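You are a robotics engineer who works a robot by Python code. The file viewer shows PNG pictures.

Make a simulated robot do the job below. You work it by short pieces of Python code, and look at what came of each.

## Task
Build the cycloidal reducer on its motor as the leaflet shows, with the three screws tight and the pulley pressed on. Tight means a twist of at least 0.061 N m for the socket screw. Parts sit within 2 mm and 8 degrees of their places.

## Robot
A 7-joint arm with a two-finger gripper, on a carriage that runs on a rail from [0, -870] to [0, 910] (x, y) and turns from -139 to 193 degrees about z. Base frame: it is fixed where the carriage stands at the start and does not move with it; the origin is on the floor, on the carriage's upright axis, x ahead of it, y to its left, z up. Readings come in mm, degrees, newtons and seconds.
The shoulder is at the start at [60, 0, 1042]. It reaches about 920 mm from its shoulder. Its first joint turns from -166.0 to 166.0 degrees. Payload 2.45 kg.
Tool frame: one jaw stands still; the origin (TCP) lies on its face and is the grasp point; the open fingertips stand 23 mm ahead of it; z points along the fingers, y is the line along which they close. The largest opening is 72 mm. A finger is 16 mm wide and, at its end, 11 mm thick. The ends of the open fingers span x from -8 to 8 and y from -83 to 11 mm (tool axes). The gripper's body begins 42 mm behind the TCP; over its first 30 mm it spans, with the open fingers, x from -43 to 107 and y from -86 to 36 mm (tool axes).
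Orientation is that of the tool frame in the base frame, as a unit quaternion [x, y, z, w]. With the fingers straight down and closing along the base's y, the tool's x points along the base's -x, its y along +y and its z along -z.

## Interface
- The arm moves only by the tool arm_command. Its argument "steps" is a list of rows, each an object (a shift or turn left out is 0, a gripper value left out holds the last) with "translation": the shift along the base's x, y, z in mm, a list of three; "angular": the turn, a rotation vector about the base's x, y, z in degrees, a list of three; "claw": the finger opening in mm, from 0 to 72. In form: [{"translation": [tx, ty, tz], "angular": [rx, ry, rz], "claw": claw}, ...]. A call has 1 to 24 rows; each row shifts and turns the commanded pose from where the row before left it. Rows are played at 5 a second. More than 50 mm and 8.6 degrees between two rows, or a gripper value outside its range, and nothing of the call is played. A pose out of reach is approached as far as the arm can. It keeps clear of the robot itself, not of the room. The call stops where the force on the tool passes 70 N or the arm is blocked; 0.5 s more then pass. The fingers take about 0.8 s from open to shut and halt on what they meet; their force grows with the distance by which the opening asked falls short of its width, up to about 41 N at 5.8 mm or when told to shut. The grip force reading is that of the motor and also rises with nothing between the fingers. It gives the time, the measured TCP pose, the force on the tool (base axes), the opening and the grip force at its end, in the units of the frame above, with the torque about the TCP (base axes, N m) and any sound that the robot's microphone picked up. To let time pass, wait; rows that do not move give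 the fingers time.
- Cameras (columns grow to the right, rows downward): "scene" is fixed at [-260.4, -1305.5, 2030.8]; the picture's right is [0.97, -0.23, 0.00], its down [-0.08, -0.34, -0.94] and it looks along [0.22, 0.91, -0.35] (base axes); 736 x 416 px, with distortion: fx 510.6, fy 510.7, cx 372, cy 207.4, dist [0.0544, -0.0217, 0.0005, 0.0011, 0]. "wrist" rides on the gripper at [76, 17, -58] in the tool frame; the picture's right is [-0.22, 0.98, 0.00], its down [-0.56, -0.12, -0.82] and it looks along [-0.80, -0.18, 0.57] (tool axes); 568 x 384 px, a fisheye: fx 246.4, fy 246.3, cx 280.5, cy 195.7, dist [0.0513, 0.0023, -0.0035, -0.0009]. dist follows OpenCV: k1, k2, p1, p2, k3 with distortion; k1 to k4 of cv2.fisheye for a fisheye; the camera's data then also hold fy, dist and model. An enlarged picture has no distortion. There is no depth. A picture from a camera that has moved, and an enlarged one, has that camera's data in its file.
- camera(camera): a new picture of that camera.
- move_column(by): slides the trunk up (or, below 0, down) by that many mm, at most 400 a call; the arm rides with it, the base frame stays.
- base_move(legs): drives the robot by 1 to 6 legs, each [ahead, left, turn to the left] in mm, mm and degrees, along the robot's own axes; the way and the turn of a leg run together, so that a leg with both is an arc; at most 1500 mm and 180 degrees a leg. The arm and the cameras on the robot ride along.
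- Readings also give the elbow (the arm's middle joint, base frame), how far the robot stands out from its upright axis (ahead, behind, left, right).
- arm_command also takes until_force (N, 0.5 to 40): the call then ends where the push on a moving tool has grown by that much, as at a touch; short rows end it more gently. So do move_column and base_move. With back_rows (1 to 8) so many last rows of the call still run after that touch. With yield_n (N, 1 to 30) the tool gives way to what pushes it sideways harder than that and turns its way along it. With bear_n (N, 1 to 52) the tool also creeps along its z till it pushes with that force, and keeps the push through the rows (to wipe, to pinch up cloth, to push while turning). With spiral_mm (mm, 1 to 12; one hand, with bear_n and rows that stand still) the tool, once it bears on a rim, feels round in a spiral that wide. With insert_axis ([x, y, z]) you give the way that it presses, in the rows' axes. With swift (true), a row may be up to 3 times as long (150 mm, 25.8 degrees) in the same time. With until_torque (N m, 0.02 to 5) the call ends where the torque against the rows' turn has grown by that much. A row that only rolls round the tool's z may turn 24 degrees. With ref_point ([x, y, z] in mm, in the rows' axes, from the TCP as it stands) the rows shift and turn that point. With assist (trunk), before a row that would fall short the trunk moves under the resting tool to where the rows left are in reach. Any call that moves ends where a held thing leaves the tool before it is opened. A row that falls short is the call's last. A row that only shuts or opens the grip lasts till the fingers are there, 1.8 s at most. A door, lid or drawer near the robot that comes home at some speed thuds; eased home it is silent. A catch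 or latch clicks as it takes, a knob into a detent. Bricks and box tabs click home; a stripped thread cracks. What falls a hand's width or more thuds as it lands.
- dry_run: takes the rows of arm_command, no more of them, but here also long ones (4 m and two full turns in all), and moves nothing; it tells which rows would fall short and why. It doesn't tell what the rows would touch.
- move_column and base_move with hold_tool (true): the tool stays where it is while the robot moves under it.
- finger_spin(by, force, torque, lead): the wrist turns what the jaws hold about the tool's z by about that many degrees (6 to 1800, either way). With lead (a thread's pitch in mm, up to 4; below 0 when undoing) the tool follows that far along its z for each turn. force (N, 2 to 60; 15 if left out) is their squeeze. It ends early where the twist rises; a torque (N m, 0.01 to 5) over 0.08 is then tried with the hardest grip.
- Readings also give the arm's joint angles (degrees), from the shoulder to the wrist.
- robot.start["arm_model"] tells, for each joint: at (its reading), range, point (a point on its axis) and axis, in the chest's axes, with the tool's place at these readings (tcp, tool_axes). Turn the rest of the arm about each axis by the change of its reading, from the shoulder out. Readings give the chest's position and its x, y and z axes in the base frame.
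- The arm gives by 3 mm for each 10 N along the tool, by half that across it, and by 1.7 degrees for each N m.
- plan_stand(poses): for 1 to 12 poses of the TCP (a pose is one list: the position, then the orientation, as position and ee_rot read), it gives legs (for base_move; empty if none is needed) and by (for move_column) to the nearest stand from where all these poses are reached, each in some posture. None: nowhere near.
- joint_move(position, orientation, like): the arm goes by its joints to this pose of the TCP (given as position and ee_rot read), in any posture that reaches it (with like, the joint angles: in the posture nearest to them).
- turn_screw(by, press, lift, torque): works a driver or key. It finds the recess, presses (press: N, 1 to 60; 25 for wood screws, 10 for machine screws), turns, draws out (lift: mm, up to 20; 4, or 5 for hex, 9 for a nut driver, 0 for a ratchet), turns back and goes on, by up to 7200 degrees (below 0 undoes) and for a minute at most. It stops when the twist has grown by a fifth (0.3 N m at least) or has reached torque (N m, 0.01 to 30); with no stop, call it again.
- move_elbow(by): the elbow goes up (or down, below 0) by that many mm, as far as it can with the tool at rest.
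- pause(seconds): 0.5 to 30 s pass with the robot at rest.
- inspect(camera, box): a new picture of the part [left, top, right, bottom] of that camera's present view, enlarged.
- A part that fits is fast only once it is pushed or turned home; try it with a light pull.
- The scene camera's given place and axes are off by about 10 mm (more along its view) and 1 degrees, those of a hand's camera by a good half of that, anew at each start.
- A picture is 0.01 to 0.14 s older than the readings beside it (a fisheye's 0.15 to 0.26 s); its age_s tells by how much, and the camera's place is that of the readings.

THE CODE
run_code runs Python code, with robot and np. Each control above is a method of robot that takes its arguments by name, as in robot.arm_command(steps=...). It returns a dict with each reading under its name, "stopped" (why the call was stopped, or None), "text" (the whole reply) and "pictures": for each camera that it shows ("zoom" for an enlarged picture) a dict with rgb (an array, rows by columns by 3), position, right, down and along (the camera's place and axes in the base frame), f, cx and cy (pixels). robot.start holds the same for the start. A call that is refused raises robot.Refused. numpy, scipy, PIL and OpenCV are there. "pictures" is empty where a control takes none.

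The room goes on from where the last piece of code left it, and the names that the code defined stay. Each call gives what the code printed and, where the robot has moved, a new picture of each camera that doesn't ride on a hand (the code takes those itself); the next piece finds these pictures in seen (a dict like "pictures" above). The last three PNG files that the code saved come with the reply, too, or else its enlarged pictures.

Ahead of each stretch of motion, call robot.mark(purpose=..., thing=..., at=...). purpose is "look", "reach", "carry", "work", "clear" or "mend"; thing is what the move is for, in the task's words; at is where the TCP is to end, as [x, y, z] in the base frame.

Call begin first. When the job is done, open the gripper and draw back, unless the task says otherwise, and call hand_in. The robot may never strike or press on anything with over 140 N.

Request:
begin()

```text
The code runs in /workdir/runs/start0.
time: 0.0
position: [359.4, -104.1, 1179.0]
ee_rot: [0.0, 1.0, -0.001, 0.0]
contact_force: [-0.1, 0.4, 0.2]
torque: [-0.01, 0.04, 0.03]
width: 72.1
gripper_force: 0.1
joint angles: [16.8, -5.0, -2.2, 117.8, -22.8, 79.5, -41.6]
elbow: [60.7, -0.5, 1447.0]
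trunk travel left (down, up): [-525.0, 65.0]
robot x, y, heading: [2.8, -4.4, -0.0]
stands out: [423.0, 228.0, 1120.0, 1080.0]
chest position: [-0.0, 0.1, 1042.1]
chest axes: [[1.0, 0.0, 0.0], [0.0, 1.0, 0.0], [0.0, 0.0, 1.0]]
at 0 s; pictures: scene
```

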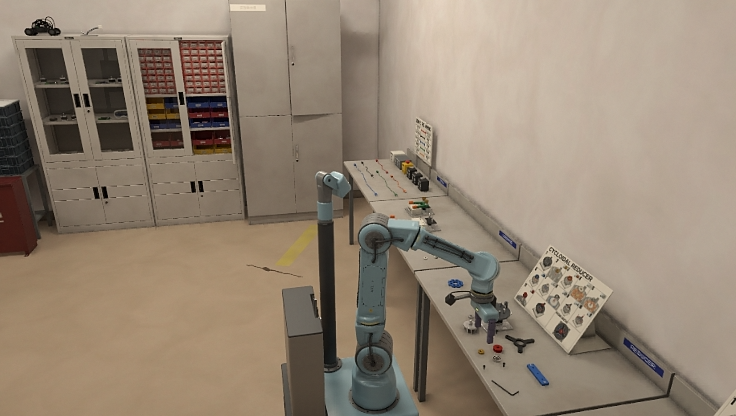

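```python
from PIL import Image
import cv2
print(robot.start.keys())
print(robot.start['arm_model'])
def save(p,name,scale=1):
    im=Image.fromarray(p['rgb'])
    if scale!=1: im=im.resize((int(im.width*scale),int(im.height*scale)),Image.LANCZOS)
    im.save(name)
r=robot.inspect(camera='scene',box=[505,240,620,360]); save(r['pictures']['zoom'],'a.png'); print({k:v for k,v in r['pictures']['zoom'].items() if k!='rgb'}, r['pictures']['zoom']['rgb'].shape)
r=robot.inspect(camera='scene',box=[430,270,570,410]); save(r['pictures']['zoom'],'b.png')
r=robot.camera(camera='wrist'); save(r['pictures']['wrist'],'c.png',2);print({k:v for k,v in r['pictures']['wrist'].items() if k!='rgb'})
```

```text
dict_keys(['stopped', 'text', 'time', 'position', 'ee_rot', 'contact_force', 'torque', 'width', 'gripper_force', 'joint angles', 'elbow', 'trunk travel left (down, up)', 'robot x, y, heading', 'stands out', 'chest position', 'chest axes', 'pictures', 'arm_model'])
{'at': [16.84, -5.05, -2.23, 117.78, -22.8, 79.52, -41.57], 'range': [[-164.0, 164.0], [-84.0, 118.0], [-147.0, 147.0], [2.0, 147.0], [-164.0, 164.0], [-164.0, 164.0], [-172.0, 172.0]], 'point': [[60.0, 0.0, -168.4], [60.0, 0.0, 0.0], [49.7, 3.1, 121.3], [61.9, -2.1, 407.7], [166.3, -38.2, 402.9], [358.5, -104.3, 317.7], [358.5, -104.3, 247.7]], 'axis': [[0.0, 0.0, -1.0], [0.2896, 0.9571, 0.0], [-0.0842, 0.0255, 0.9961], [0.3266, 0.9452, 0.0034], [0.8721, -0.2999, -0.3865], [0.5746, 0.6478, -0.5001], [0.0, 0.0001, -1.0]], 'slides': [False, False, False, False, False, False, False], 'tcp': [358.5, -104.3, 136.1], 'tool_axes': [[-1.0, 0.0001, 0.0], [0.0001, 1.0, 0.0001], [0.0, 0.0001, -1.0]]}
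{'position': array([ -260.4, -1305.5,  2030.8]), 'right': array([ 0.9728, -0.2317,  0.    ]), 'down': array([-0.0814, -0.3418, -0.9363]), 'along': array([ 0.217 ,  0.9108, -0.3513]), 'f': 1784.2, 'cx': -289.9, 'cy': -112.3, 'age_s': 0.028} (416, 736, 3)
{'position': array([ 286.1,  -86.4, 1236.4]), 'right': array([ 2.173e-01,  9.761e-01, -2.000e-04]), 'down': array([ 0.5583, -0.1241,  0.8203]), 'along': array([ 0.8007, -0.1784, -0.572 ]), 'f': 246.4, 'cx': 280.5, 'cy': 195.7, 'fy': 246.3, 'dist': array([ 0.0513,  0.0023, -0.0035, -0.0009]), 'model': 'fisheye', 'age_s': 0.244}
at 0 s; pictures: a.png, b.png, c.png
```

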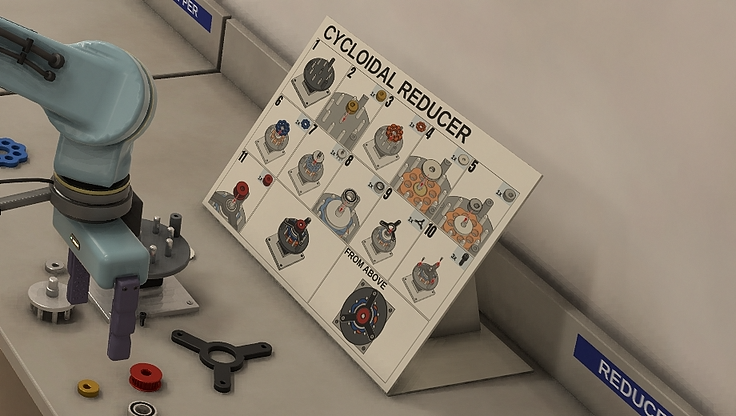

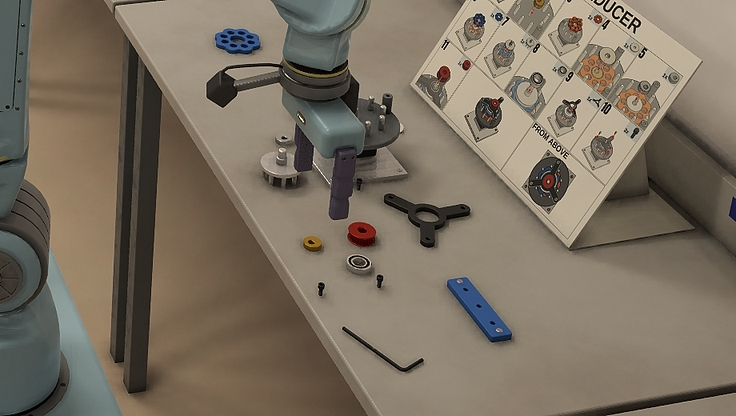

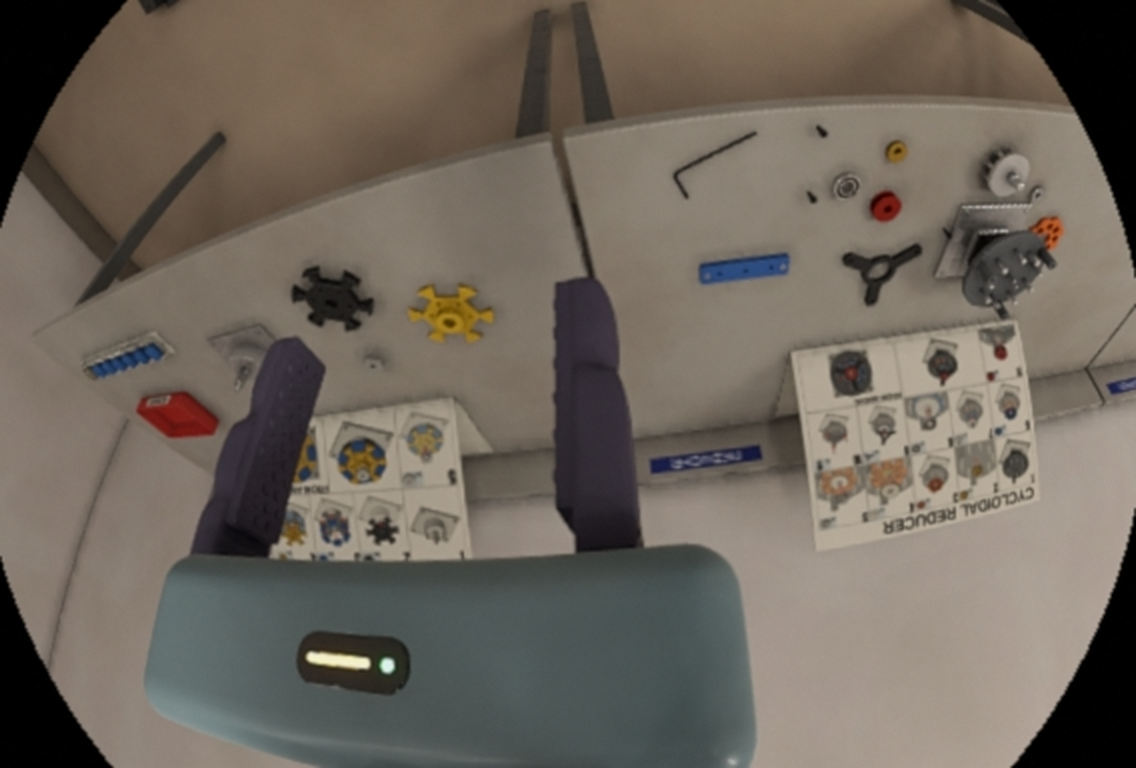

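```python
def zoom(cam,box):
    return robot.inspect(camera=cam,box=[float(b) for b in box])['pictures']['zoom']
z1=zoom('scene',[510,240,620,302]); z2=zoom('scene',[510,295,620,357])
save(z1,'a.png',2); save(z2,'b.png',2)
z3=zoom('wrist',[390,155,530,280]); print(z3['rgb'].shape, {k:v for k,v in z3.items() if k!='rgb'})
Image.fromarray(z3['rgb'][::-1,::-1]).resize((z3['rgb'].shape[1]*2,z3['rgb'].shape[0]*2),Image.LANCZOS).save('c.png')
```

```text
(568, 568, 3) {'position': array([ 286.1,  -86.4, 1236.4]), 'right': array([ 2.173e-01,  9.761e-01, -2.000e-04]), 'down': array([ 0.5583, -0.1241,  0.8203]), 'along': array([ 0.8007, -0.1784, -0.572 ]), 'f': 535.2, 'cx': -252.8, 'cy': 209.4, 'age_s': 0.244}
at 0 s; pictures: a.png, b.png, c.png
```

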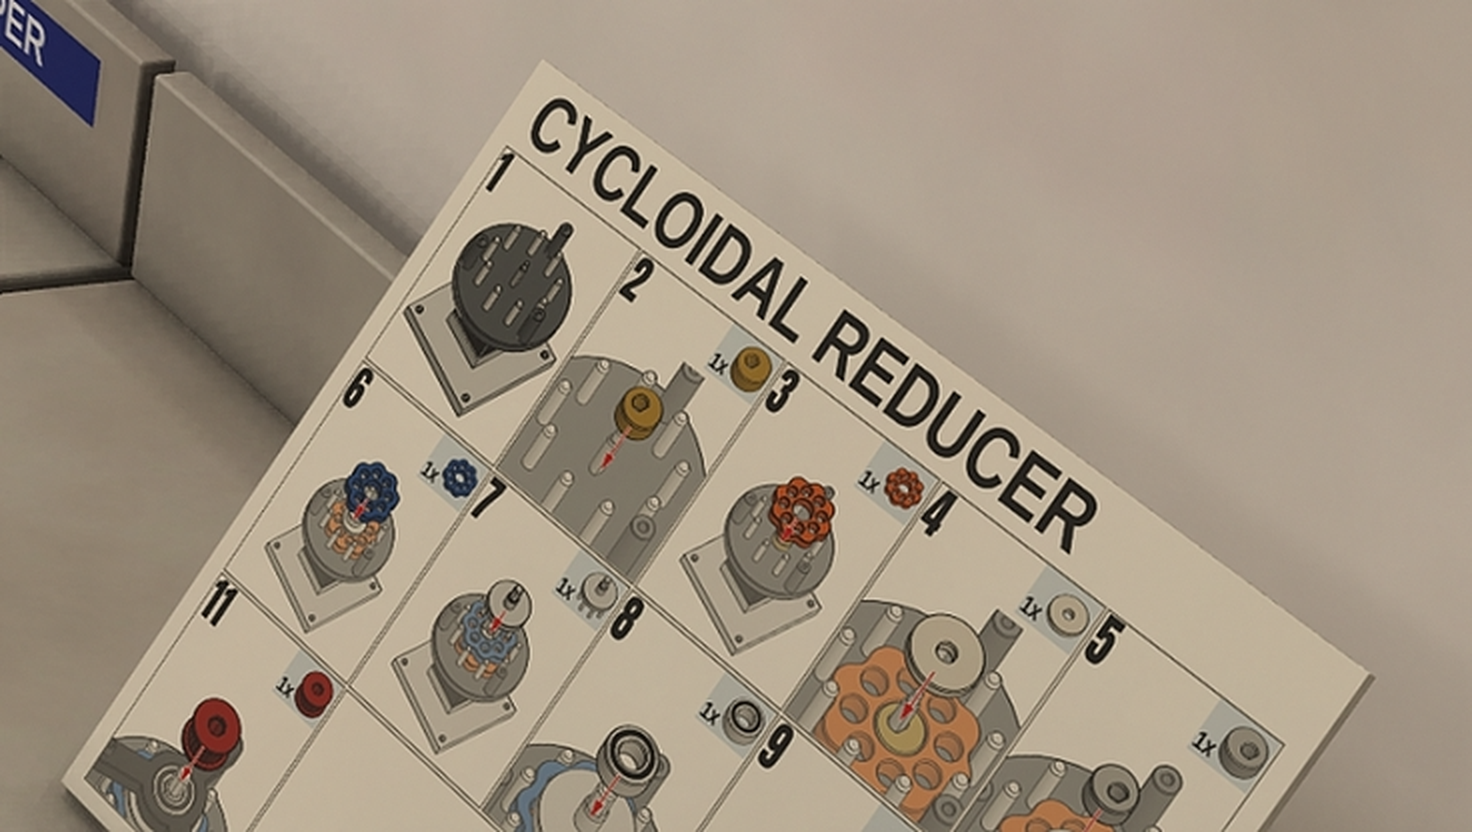

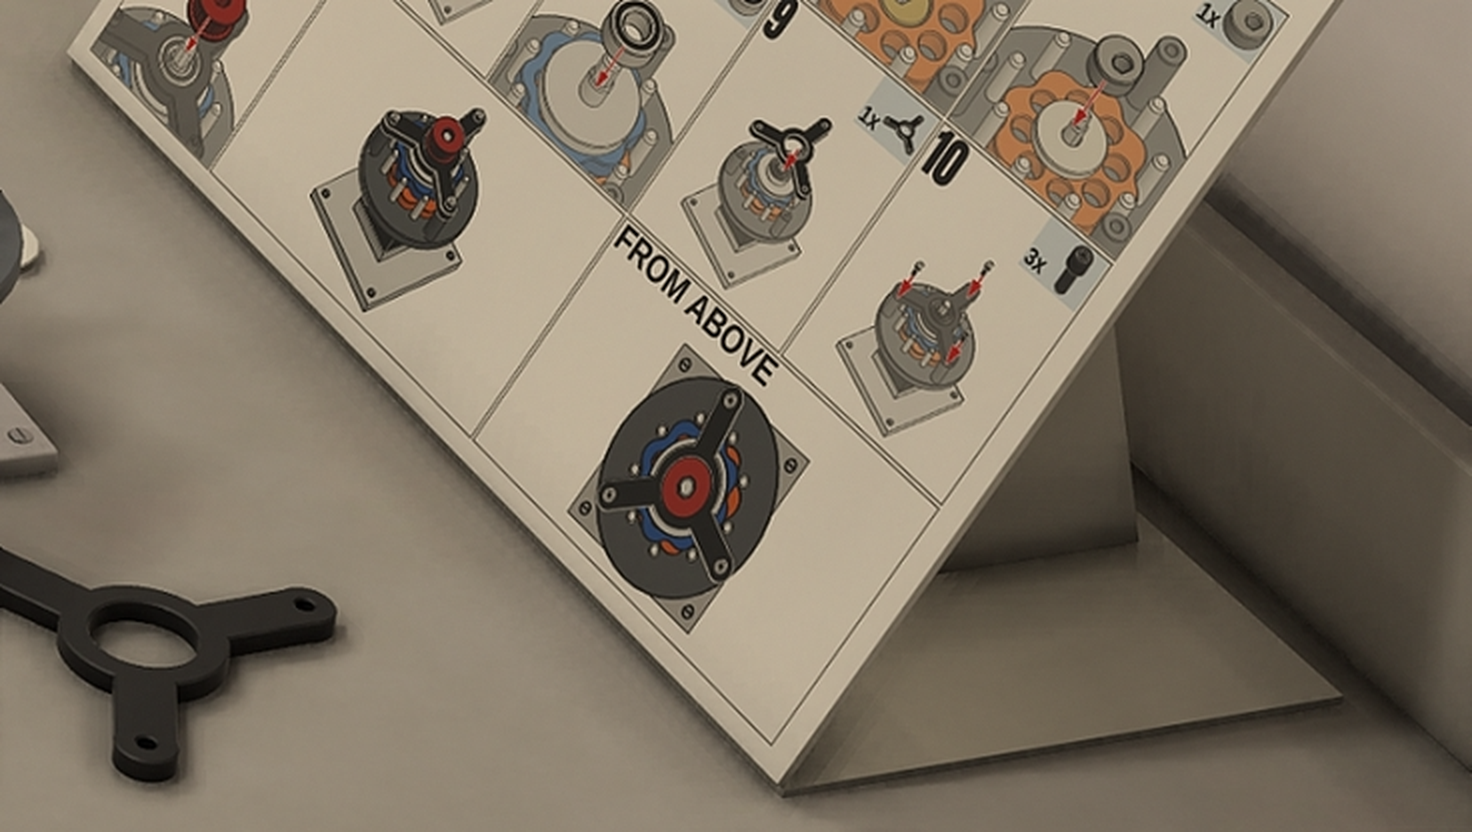

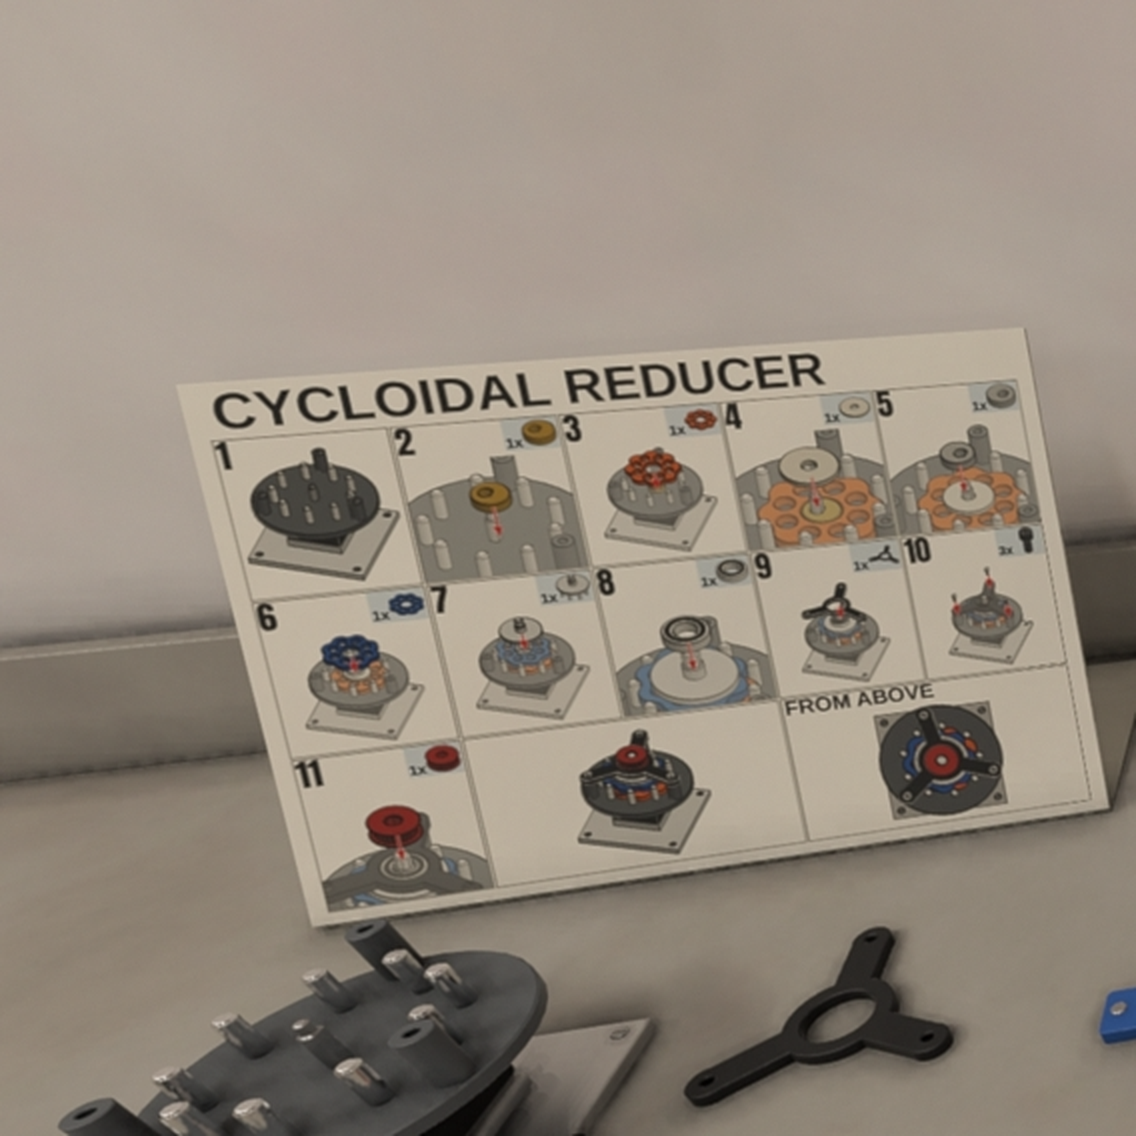

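```python
def saver(z,name,scale=2):
    a=z['rgb'][::-1,::-1]
    Image.fromarray(a).resize((int(a.shape[1]*scale),int(a.shape[0]*scale)),Image.LANCZOS).save(name)
Z0={}
Z0['l1']=zoom('wrist',[465,210,520,260]); saver(Z0['l1'],'a.png');print(Z0['l1']['f'])
Z0['l2']=zoom('wrist',[400,215,465,275]); saver(Z0['l2'],'b.png')
Z0['l3']=zoom('wrist',[440,160,515,225]); saver(Z0['l3'],'c.png')
```

```text
1154.4
at 0 s; pictures: a.png, b.png, c.png
```

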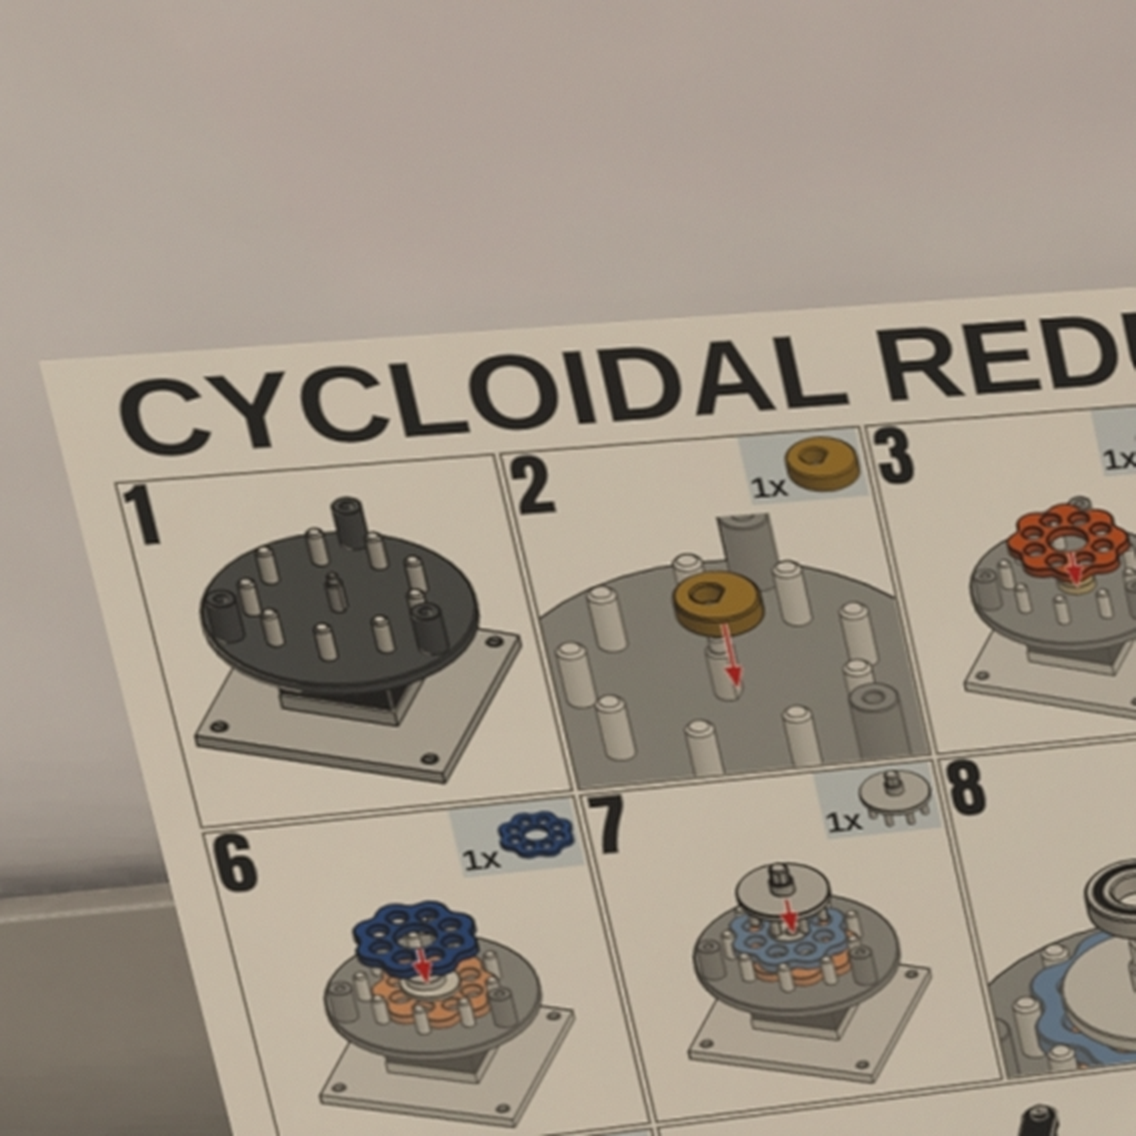

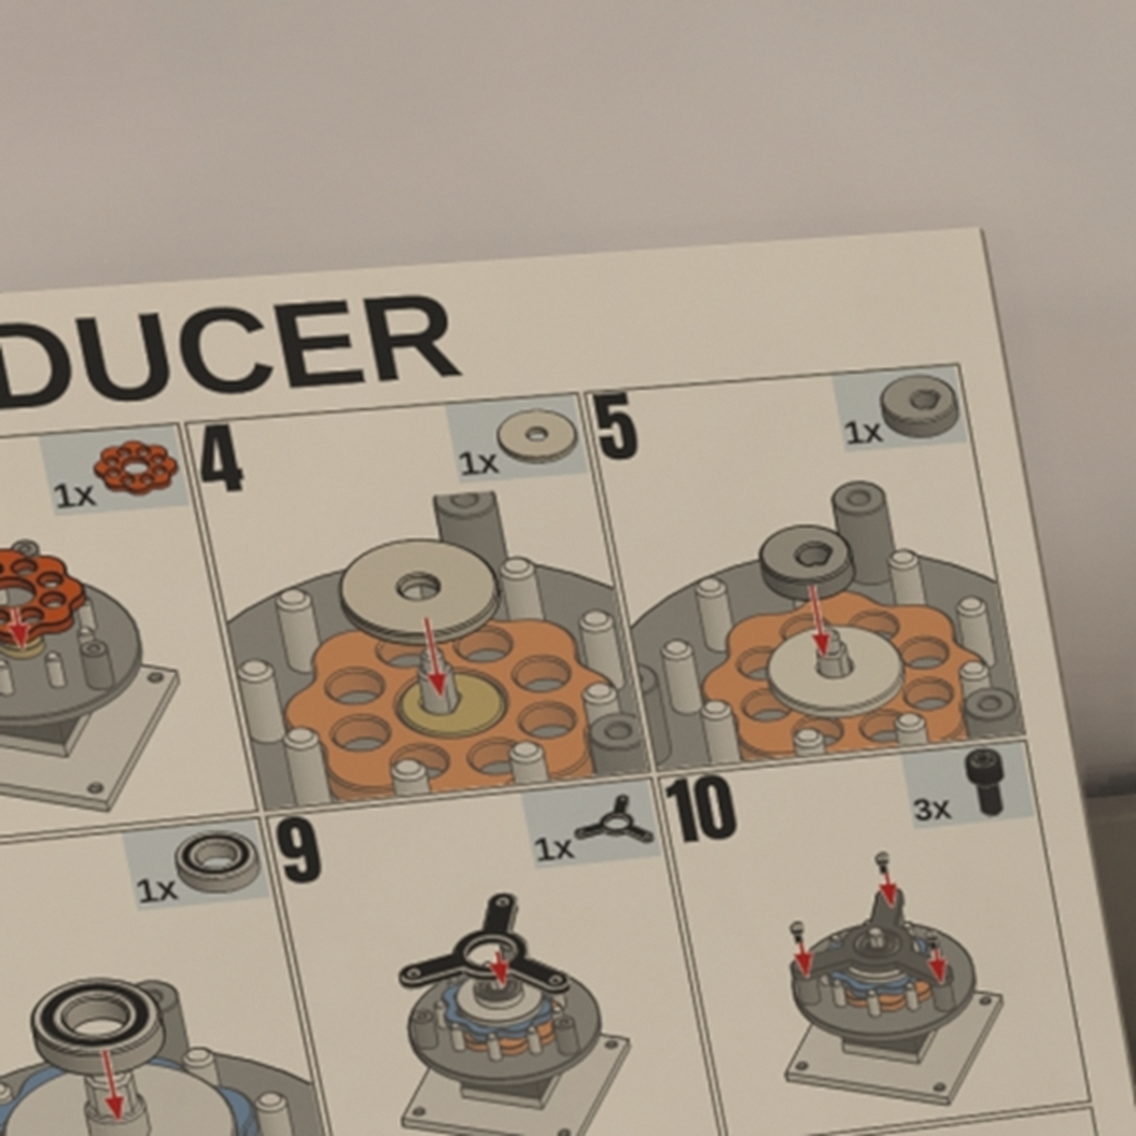

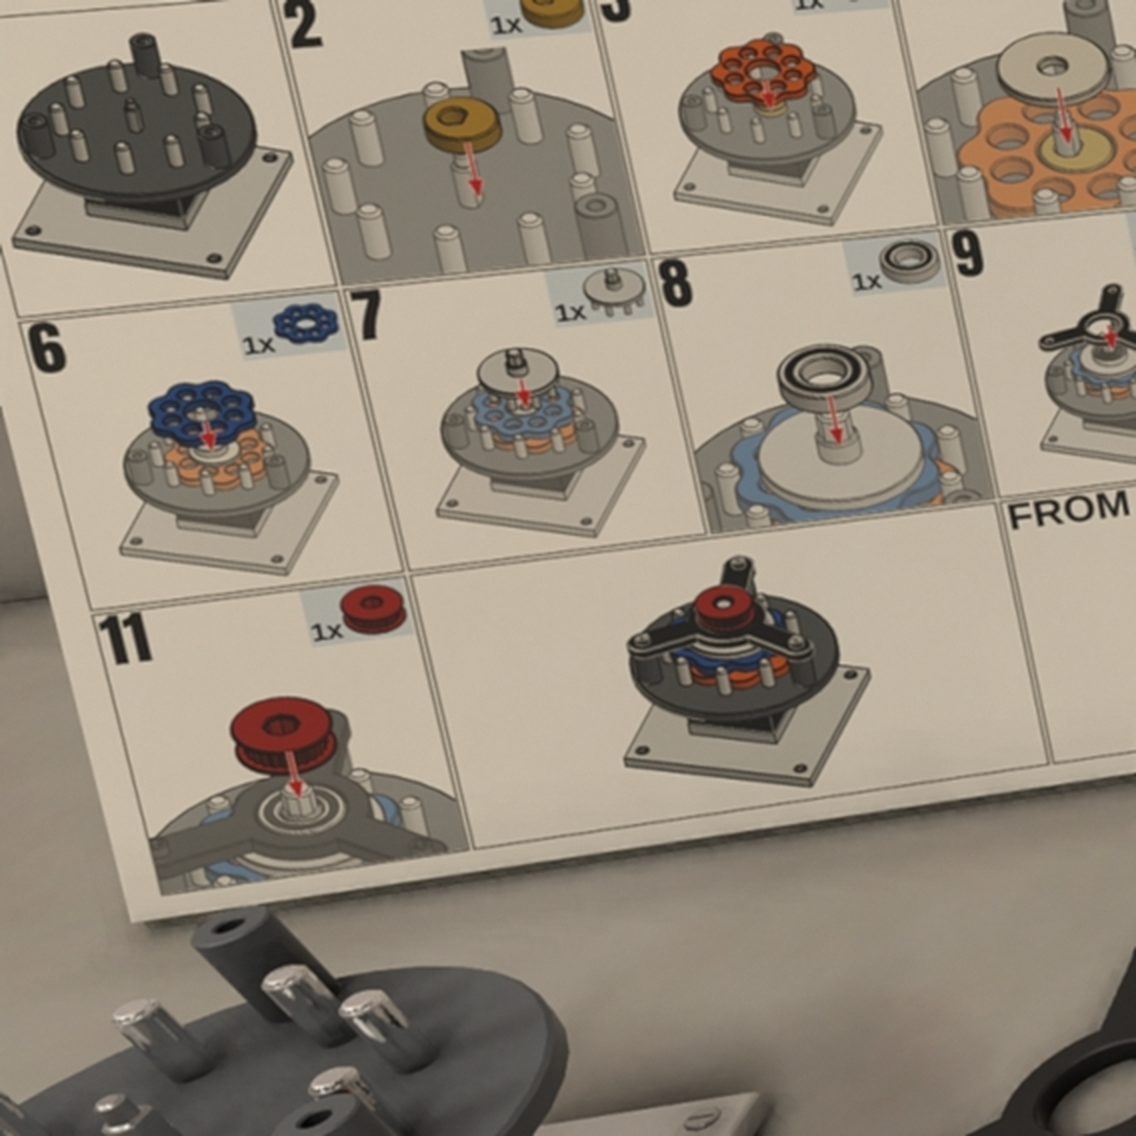

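```python
Z0['p1']=zoom('wrist',[460,65,545,160]); saver(Z0['p1'],'a.png');print(Z0['p1']['f'])
Z0['p2']=zoom('wrist',[395,55,470,130]); saver(Z0['p2'],'b.png')
Z0['p3']=zoom('wrist',[325,55,420,150]); saver(Z0['p3'],'c.png')
```

```text
288.0
at 0 s; pictures: a.png, b.png, c.png
```

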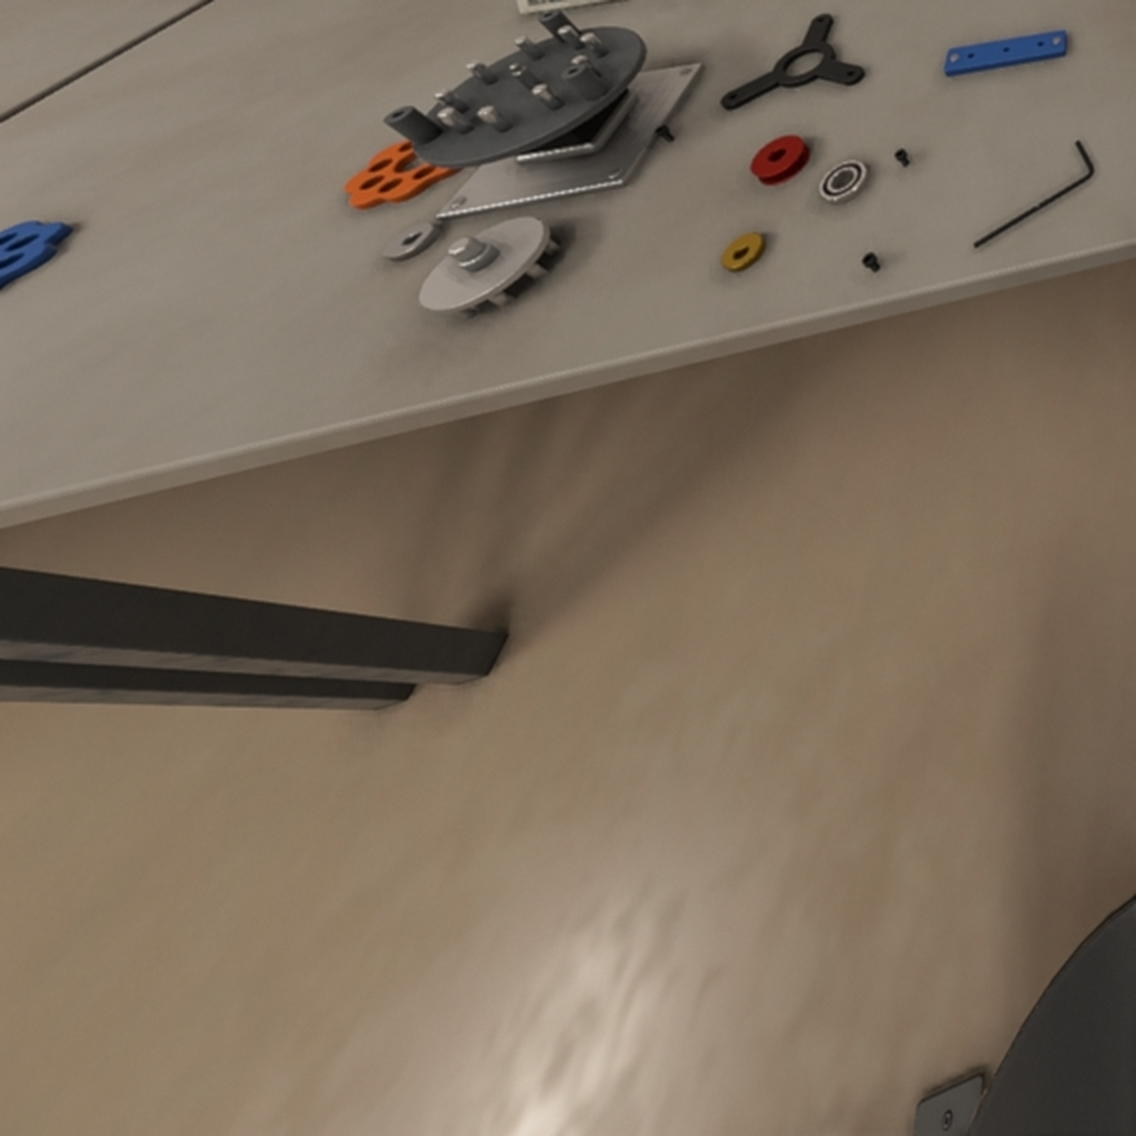

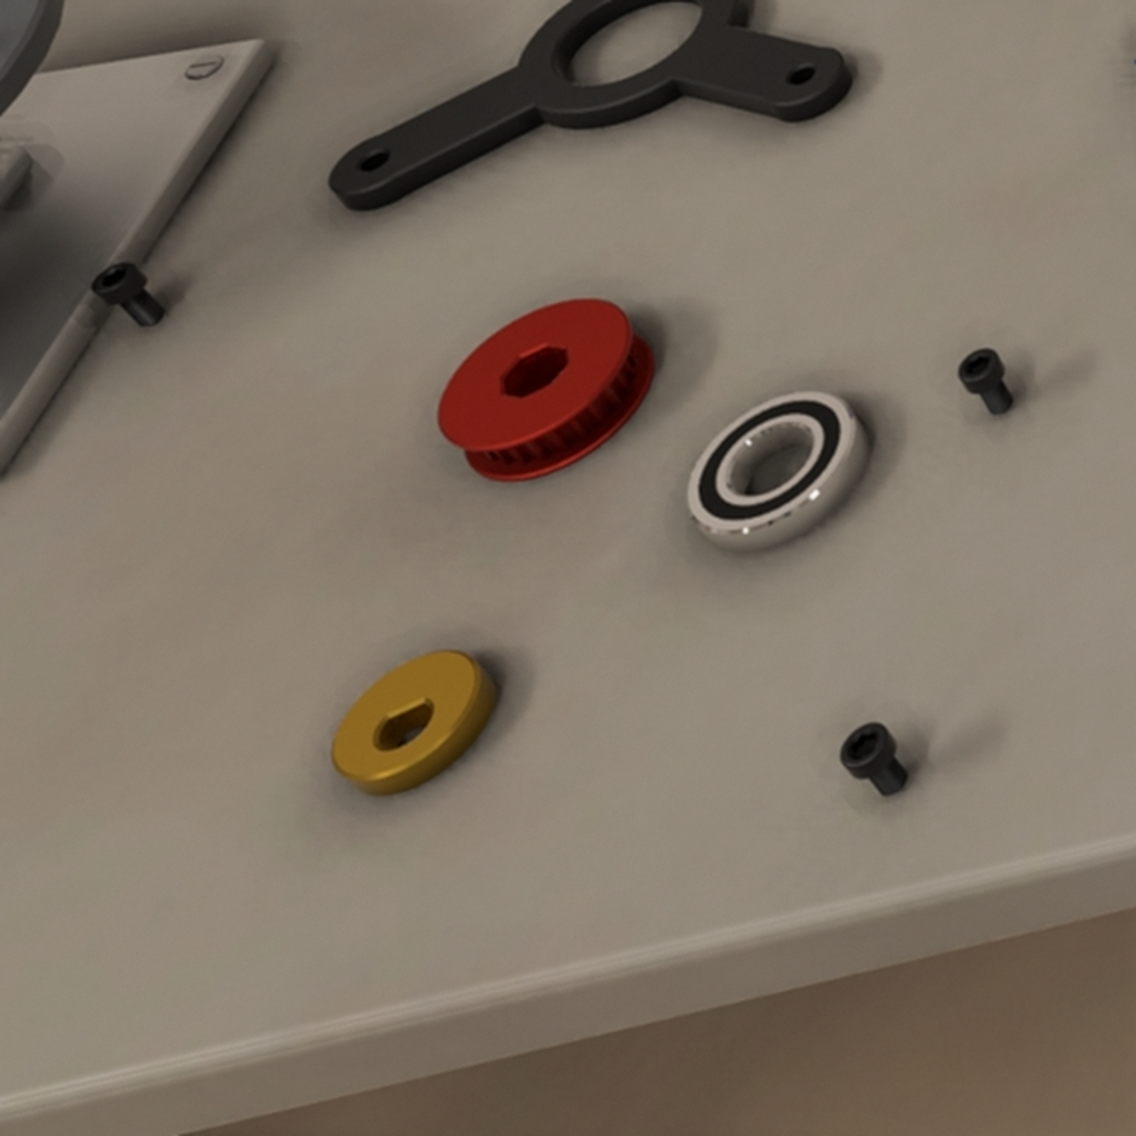

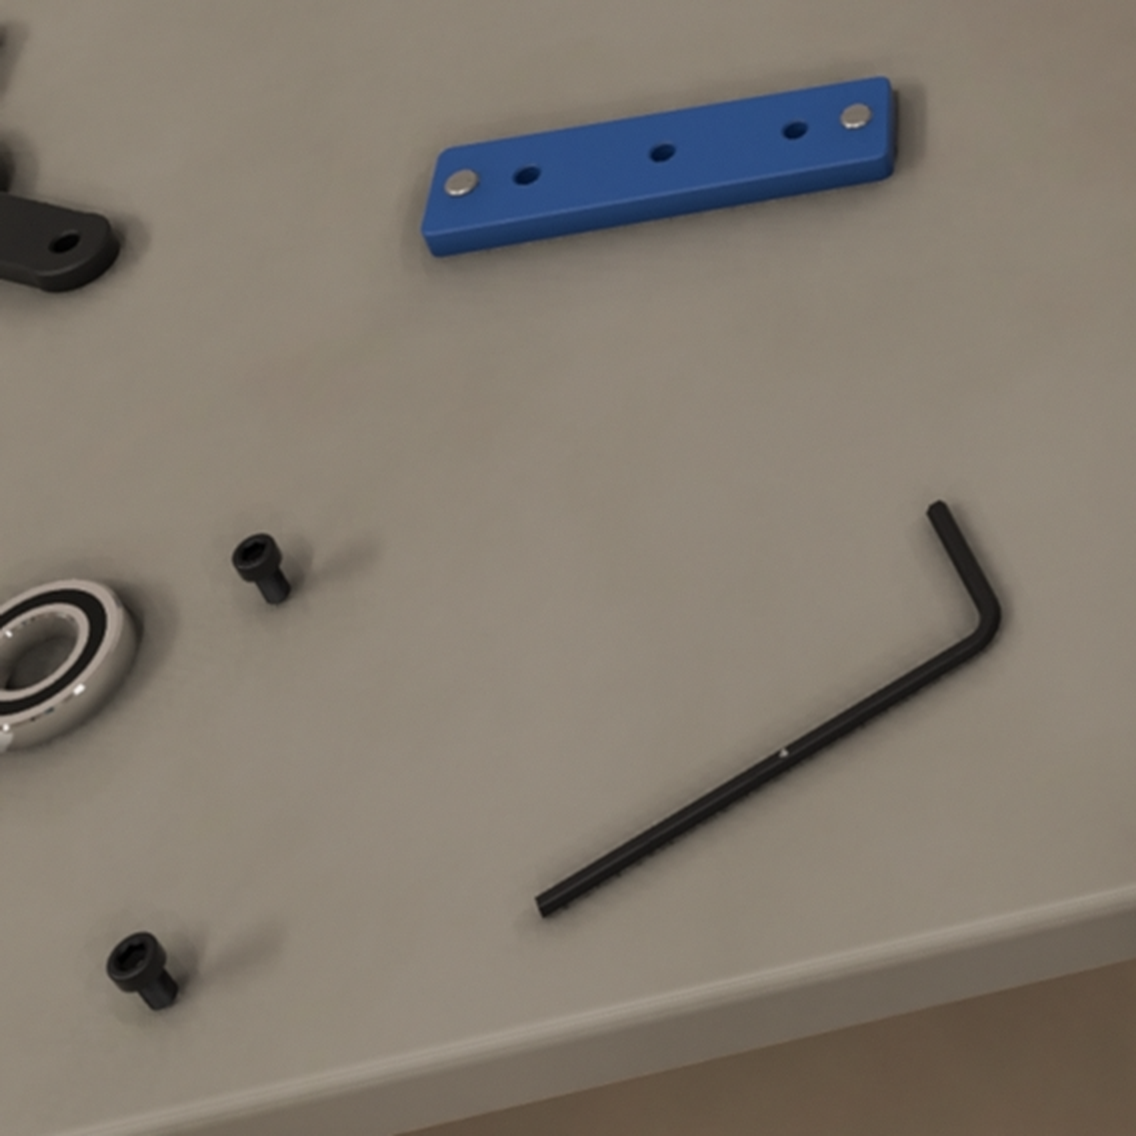

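```python
S0={}
S0['a']=zoom('scene',[440,272,530,345]); save(S0['a'],'a.png',2)
S0['b']=zoom('scene',[460,305,550,365]); save(S0['b'],'b.png',2)
S0['c']=zoom('scene',[470,340,560,400]); save(S0['c'],'c.png',2)
for k in S0: print(S0[k]['f'],S0[k]['cx'],S0[k]['cy'])
```

```text
2923.2 -274.7 -367.5
3554.2 -549.7 -673.1
3563.7 -619.0 -914.8
at 0 s; pictures: a.png, b.png, c.png
```

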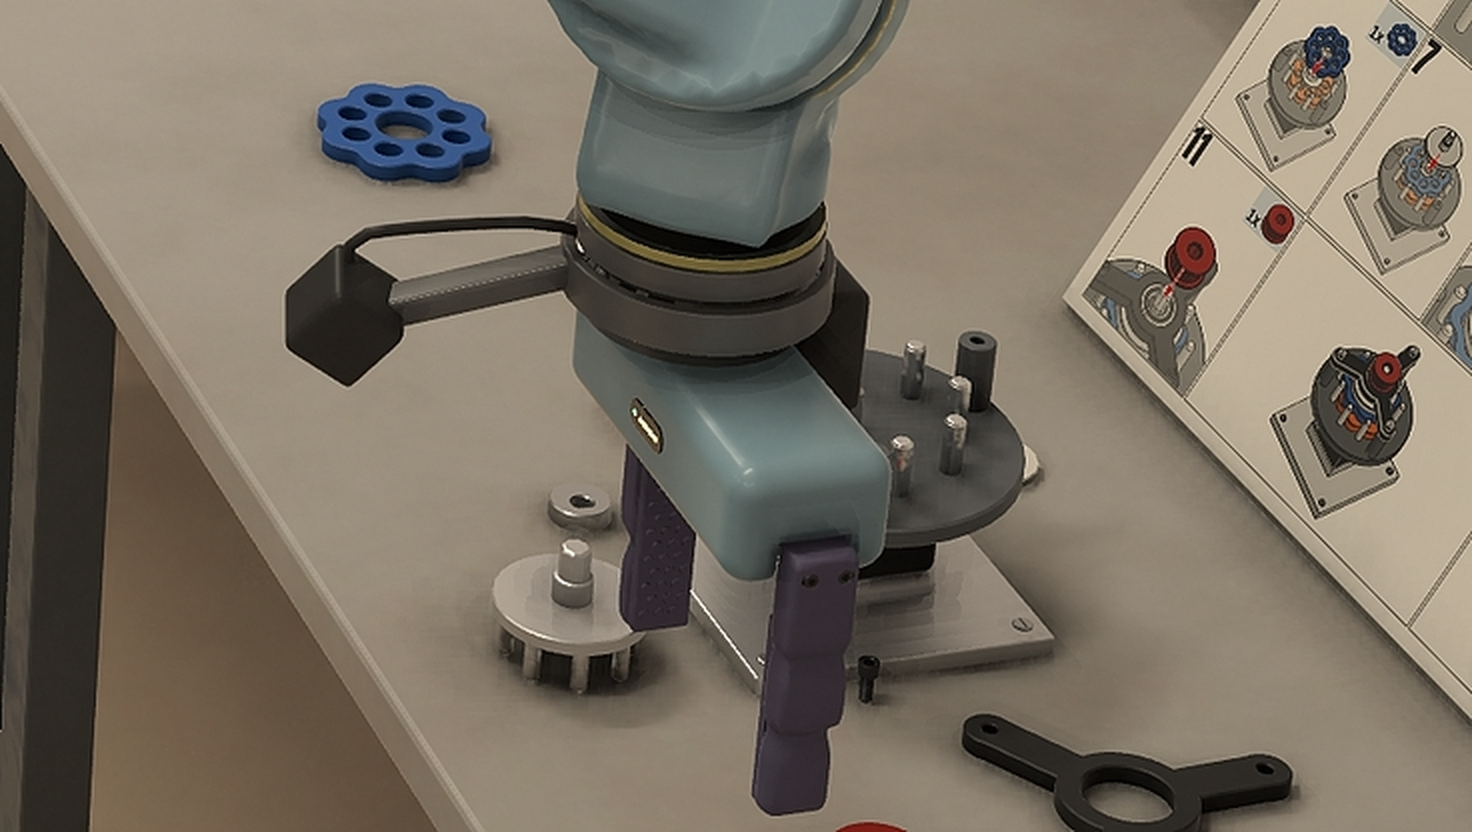

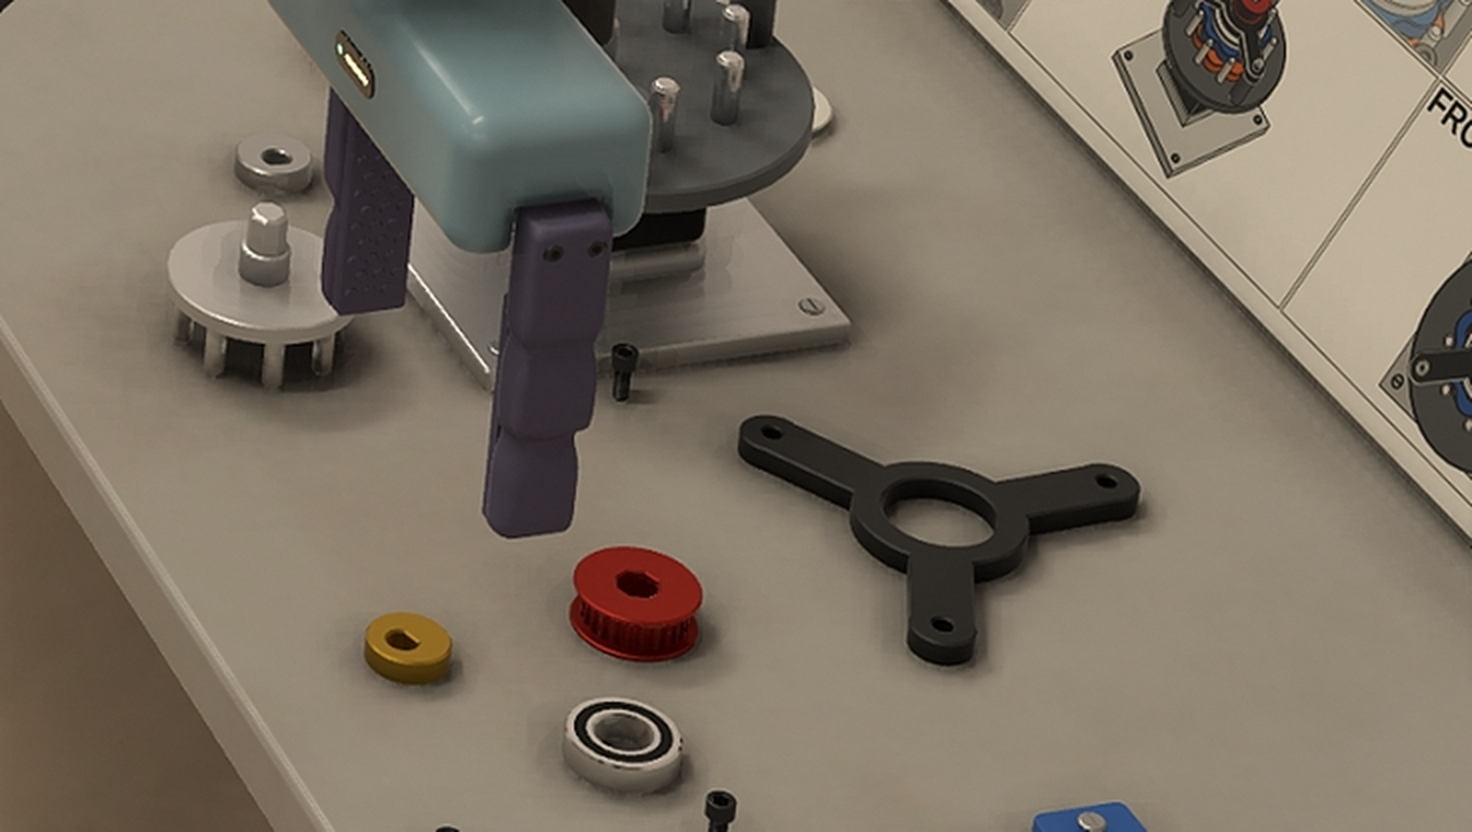

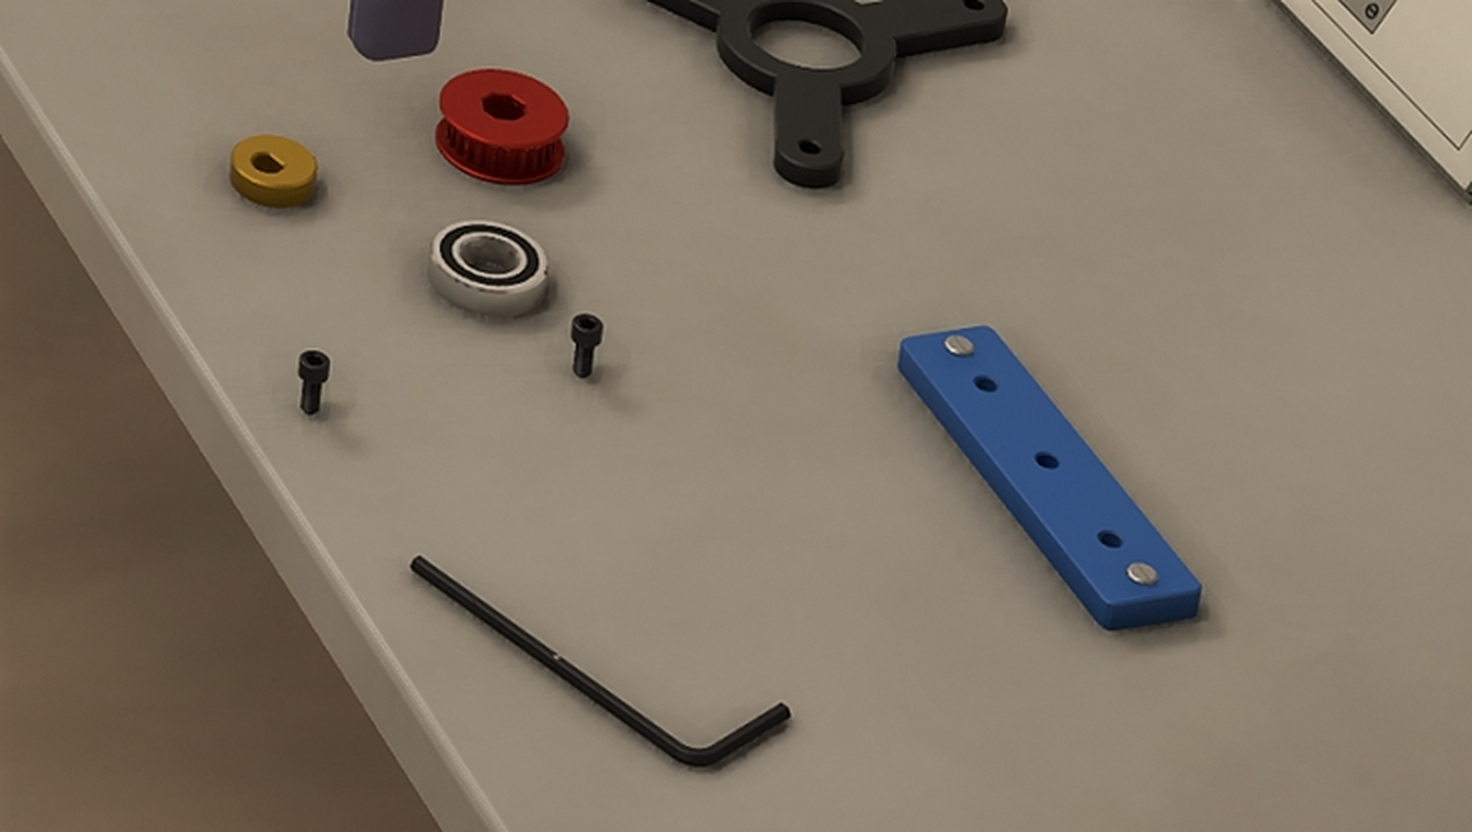

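```python
from scipy.spatial.transform import Rotation as Rot
from scipy.optimize import least_squares
np.set_printoptions(precision=2,suppress=True,linewidth=160)
def ray(z,u,v):
    d=z['right']*(u-z['cx'])/z['f']+z['down']*(v-z['cy'])/z['f']+z['along']
    return np.array(z['position'],float),d/np.linalg.norm(d)
def rayS(z,U,V,flip=False,s=2):
    u=(U+.5)/s-.5; v=(V+.5)/s-.5
    if flip: u=z['rgb'].shape[1]-1-u; v=z['rgb'].shape[0]-1-v
    return ray(z,u,v)
def tri(rays):
    A=np.zeros((3,3));b=np.zeros(3)
    for o,d in rays:
        M=np.eye(3)-np.outer(d,d);A+=M;b+=M@o
    p=np.linalg.solve(A,b)
    return p,[round(float(np.linalg.norm((np.eye(3)-np.outer(d,d))@(p-o))),2) for o,d in rays]
def onz(r,h):
    o,d=r; return o+d*(h-o[2])/d[2]
pairs={'yellow':(('p2',404,722),('c',266,162)),'pulley':(('p2',534,371),('c',504,106)),'bearing':(('p2',770,461),('c',488,255)),
'scrA':(('p2',866,748),('c',314,360)),'scrB':(('p2',980,365),('c',586,324)),'scrC':(('p2',116,278),('b',625,352)),
'sp1':(('p2',374,161),('b',771,432)),'sp2':(('p2',802,75),('b',942,625)),'bar1':(('p3',526,175),('c',985,383)),'bar3':(('p3',794,130),('c',1109,539)),
'keyend':(('p3',540,907),('c',415,564))}
for k,(a,b) in pairs.items():
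    print(k,*tri([rayS(Z0[a[0]],a[1],a[2],True),rayS(S0[b[0]],b[1],b[2])]))
print('carrier',*tri([rayS(Z0['p1'],461,247,True),rayS(S0['a'],576,547)]))
print('greycam',*tri([rayS(Z0['p1'],411,240,True),rayS(S0['a'],583,500)]))
print('post',*tri([rayS(Z0['l3'],226,929,True),rayS(S0['a'],977,340)]))
print('shaft',onz(rayS(Z0['l3'],113,1104,True),1000))
```

```text
yellow [518.29 181.7  843.21] [3.89, 3.89]
pulley [587.45 184.99 846.48] [1.42, 1.42]
bearing [561.61 137.72 837.21] [2.8, 2.8]
scrA [496.33 102.31 841.66] [4.46, 4.46]
scrB [570.96 100.1  841.56] [3.11, 3.11]
scrC [622.18 269.33 858.5 ] [1.1, 1.1]
sp1 [657.15 245.01 842.41] [0.88, 0.88]
sp2 [668.6  163.91 833.63] [0.49, 0.49]
bar1 [669.46  68.49 828.42] [2.02, 2.02]
bar3 [671.66   9.11 825.36] [2.86, 2.86]
keyend [500.09  45.   821.59] [5.35, 5.35]
carrier [505.38 263.45 927.16] [0.28, 0.28]
greycam [531.67 316.94 907.24] [1.91, 1.91]
post [706.77 363.84 914.94] [5.42, 5.42]
shaft [ 552.47  228.49 1000.  ]
at 0 s; pictures: none, as the robot has not moved
```

```python
for k,z in Z0.items(): print(k,z['f'],z['cx'],z['cy'],z['rgb'].shape,z['along'])
W0=robot.camera(camera='wrist')['pictures']['wrist']
def fray(p,u,v):
    K=np.array([[p['f'],0,p['cx']],[0,p['fy'],p['cy']],[0,0,1]])
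    x=(u-p['cx'])/p['f'];y=(v-p['cy'])/p['fy'];td=np.hypot(x,y);t=td
    k=p['dist']
    for i in range(20): t=td/(1+k[0]*t**2+k[1]*t**4+k[2]*t**6+k[3]*t**8)
    d=(p['right']*x+p['down']*y)/td*np.sin(t)+p['along']*np.cos(t)
    return np.array(p['position'],float),d
def fproj(p,P):
    d=np.atleast_2d(P)-p['position']; x=d@p['right'];y=d@p['down'];zz=d@p['along']
    r=np.hypot(x,y);t=np.arctan2(r,zz);k=p['dist']
    td=t*(1+k[0]*t**2+k[1]*t**4+k[2]*t**6+k[3]*t**8)
    return np.stack([p['cx']+p['f']*td*x/r,p['cy']+p['fy']*td*y/r],-1)
print(fray(W0,1036/2,192/2)[1], rayS(Z0['p1'],411,240,True)[1])
print(fray(W0,896/2,151/2)[1], rayS(Z0['p1'],741,254,True)[1],rayS(Z0['p2'],404,722,True)[1])
for k,(a,b) in pairs.items():
    print(k,onz(rayS(Z0[a[0]],a[1],a[2],True),850),onz(rayS(S0[b[0]],b[1],b[2]),850))
print(onz(rayS(Z0['p1'],411,240,True),850),onz(rayS(S0['a'],583,500),850))
```

```text
l1 1154.4 -1032.1 29.0 (568, 568, 3) [ 0.8  -0.18 -0.57]
l2 1397.8 -727.9 -53.7 (568, 568, 3) [ 0.8  -0.18 -0.57]
l3 993.5 -730.9 301.7 (568, 568, 3) [ 0.8  -0.18 -0.57]
p1 288.0 -49.8 617.5 (568, 568, 3) [ 0.8  -0.18 -0.57]
p2 1040.0 -526.5 841.4 (568, 568, 3) [ 0.8  -0.18 -0.57]
p3 1107.1 -203.5 777.5 (568, 568, 3) [ 0.8  -0.18 -0.57]
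[ 0.42  0.7  -0.58] [ 0.42  0.7  -0.57]
[ 0.44  0.5  -0.74] [ 0.44  0.5  -0.74] [ 0.44  0.51 -0.74]
yellow [518.72 178.01 850.  ] [509.25 171.19 850.  ]
pulley [586.51 183.3  850.  ] [583.2  179.28 850.  ]
bearing [556.08 131.47 850.  ] [549.44 120.27 850.  ]
scrA [496.83  98.74 850.  ] [485.85  90.64 850.  ]
scrB [568.64  97.1  850.  ] [561.31  87.8  850.  ]
scrC [628.29 276.31 850.  ] [629.91 282.09 850.  ]
sp1 [648.85 237.88 850.  ] [652.33 236.16 850.  ]
sp2 [653.7  154.04 850.  ] [655.31 143.29 850.  ]
bar1 [651.78  61.12 850.  ] [650.32  41.91 850.  ]
bar3 [652.2    4.21 850.  ] [649.14 -20.3  850.  ]
keyend [491.04  36.18 850.  ] [476.13  11.26 850.  ]
[571.62 385.01 850.  ] [574.44 401.74 850.  ]
at 0 s; pictures: none, as the robot has not moved
```

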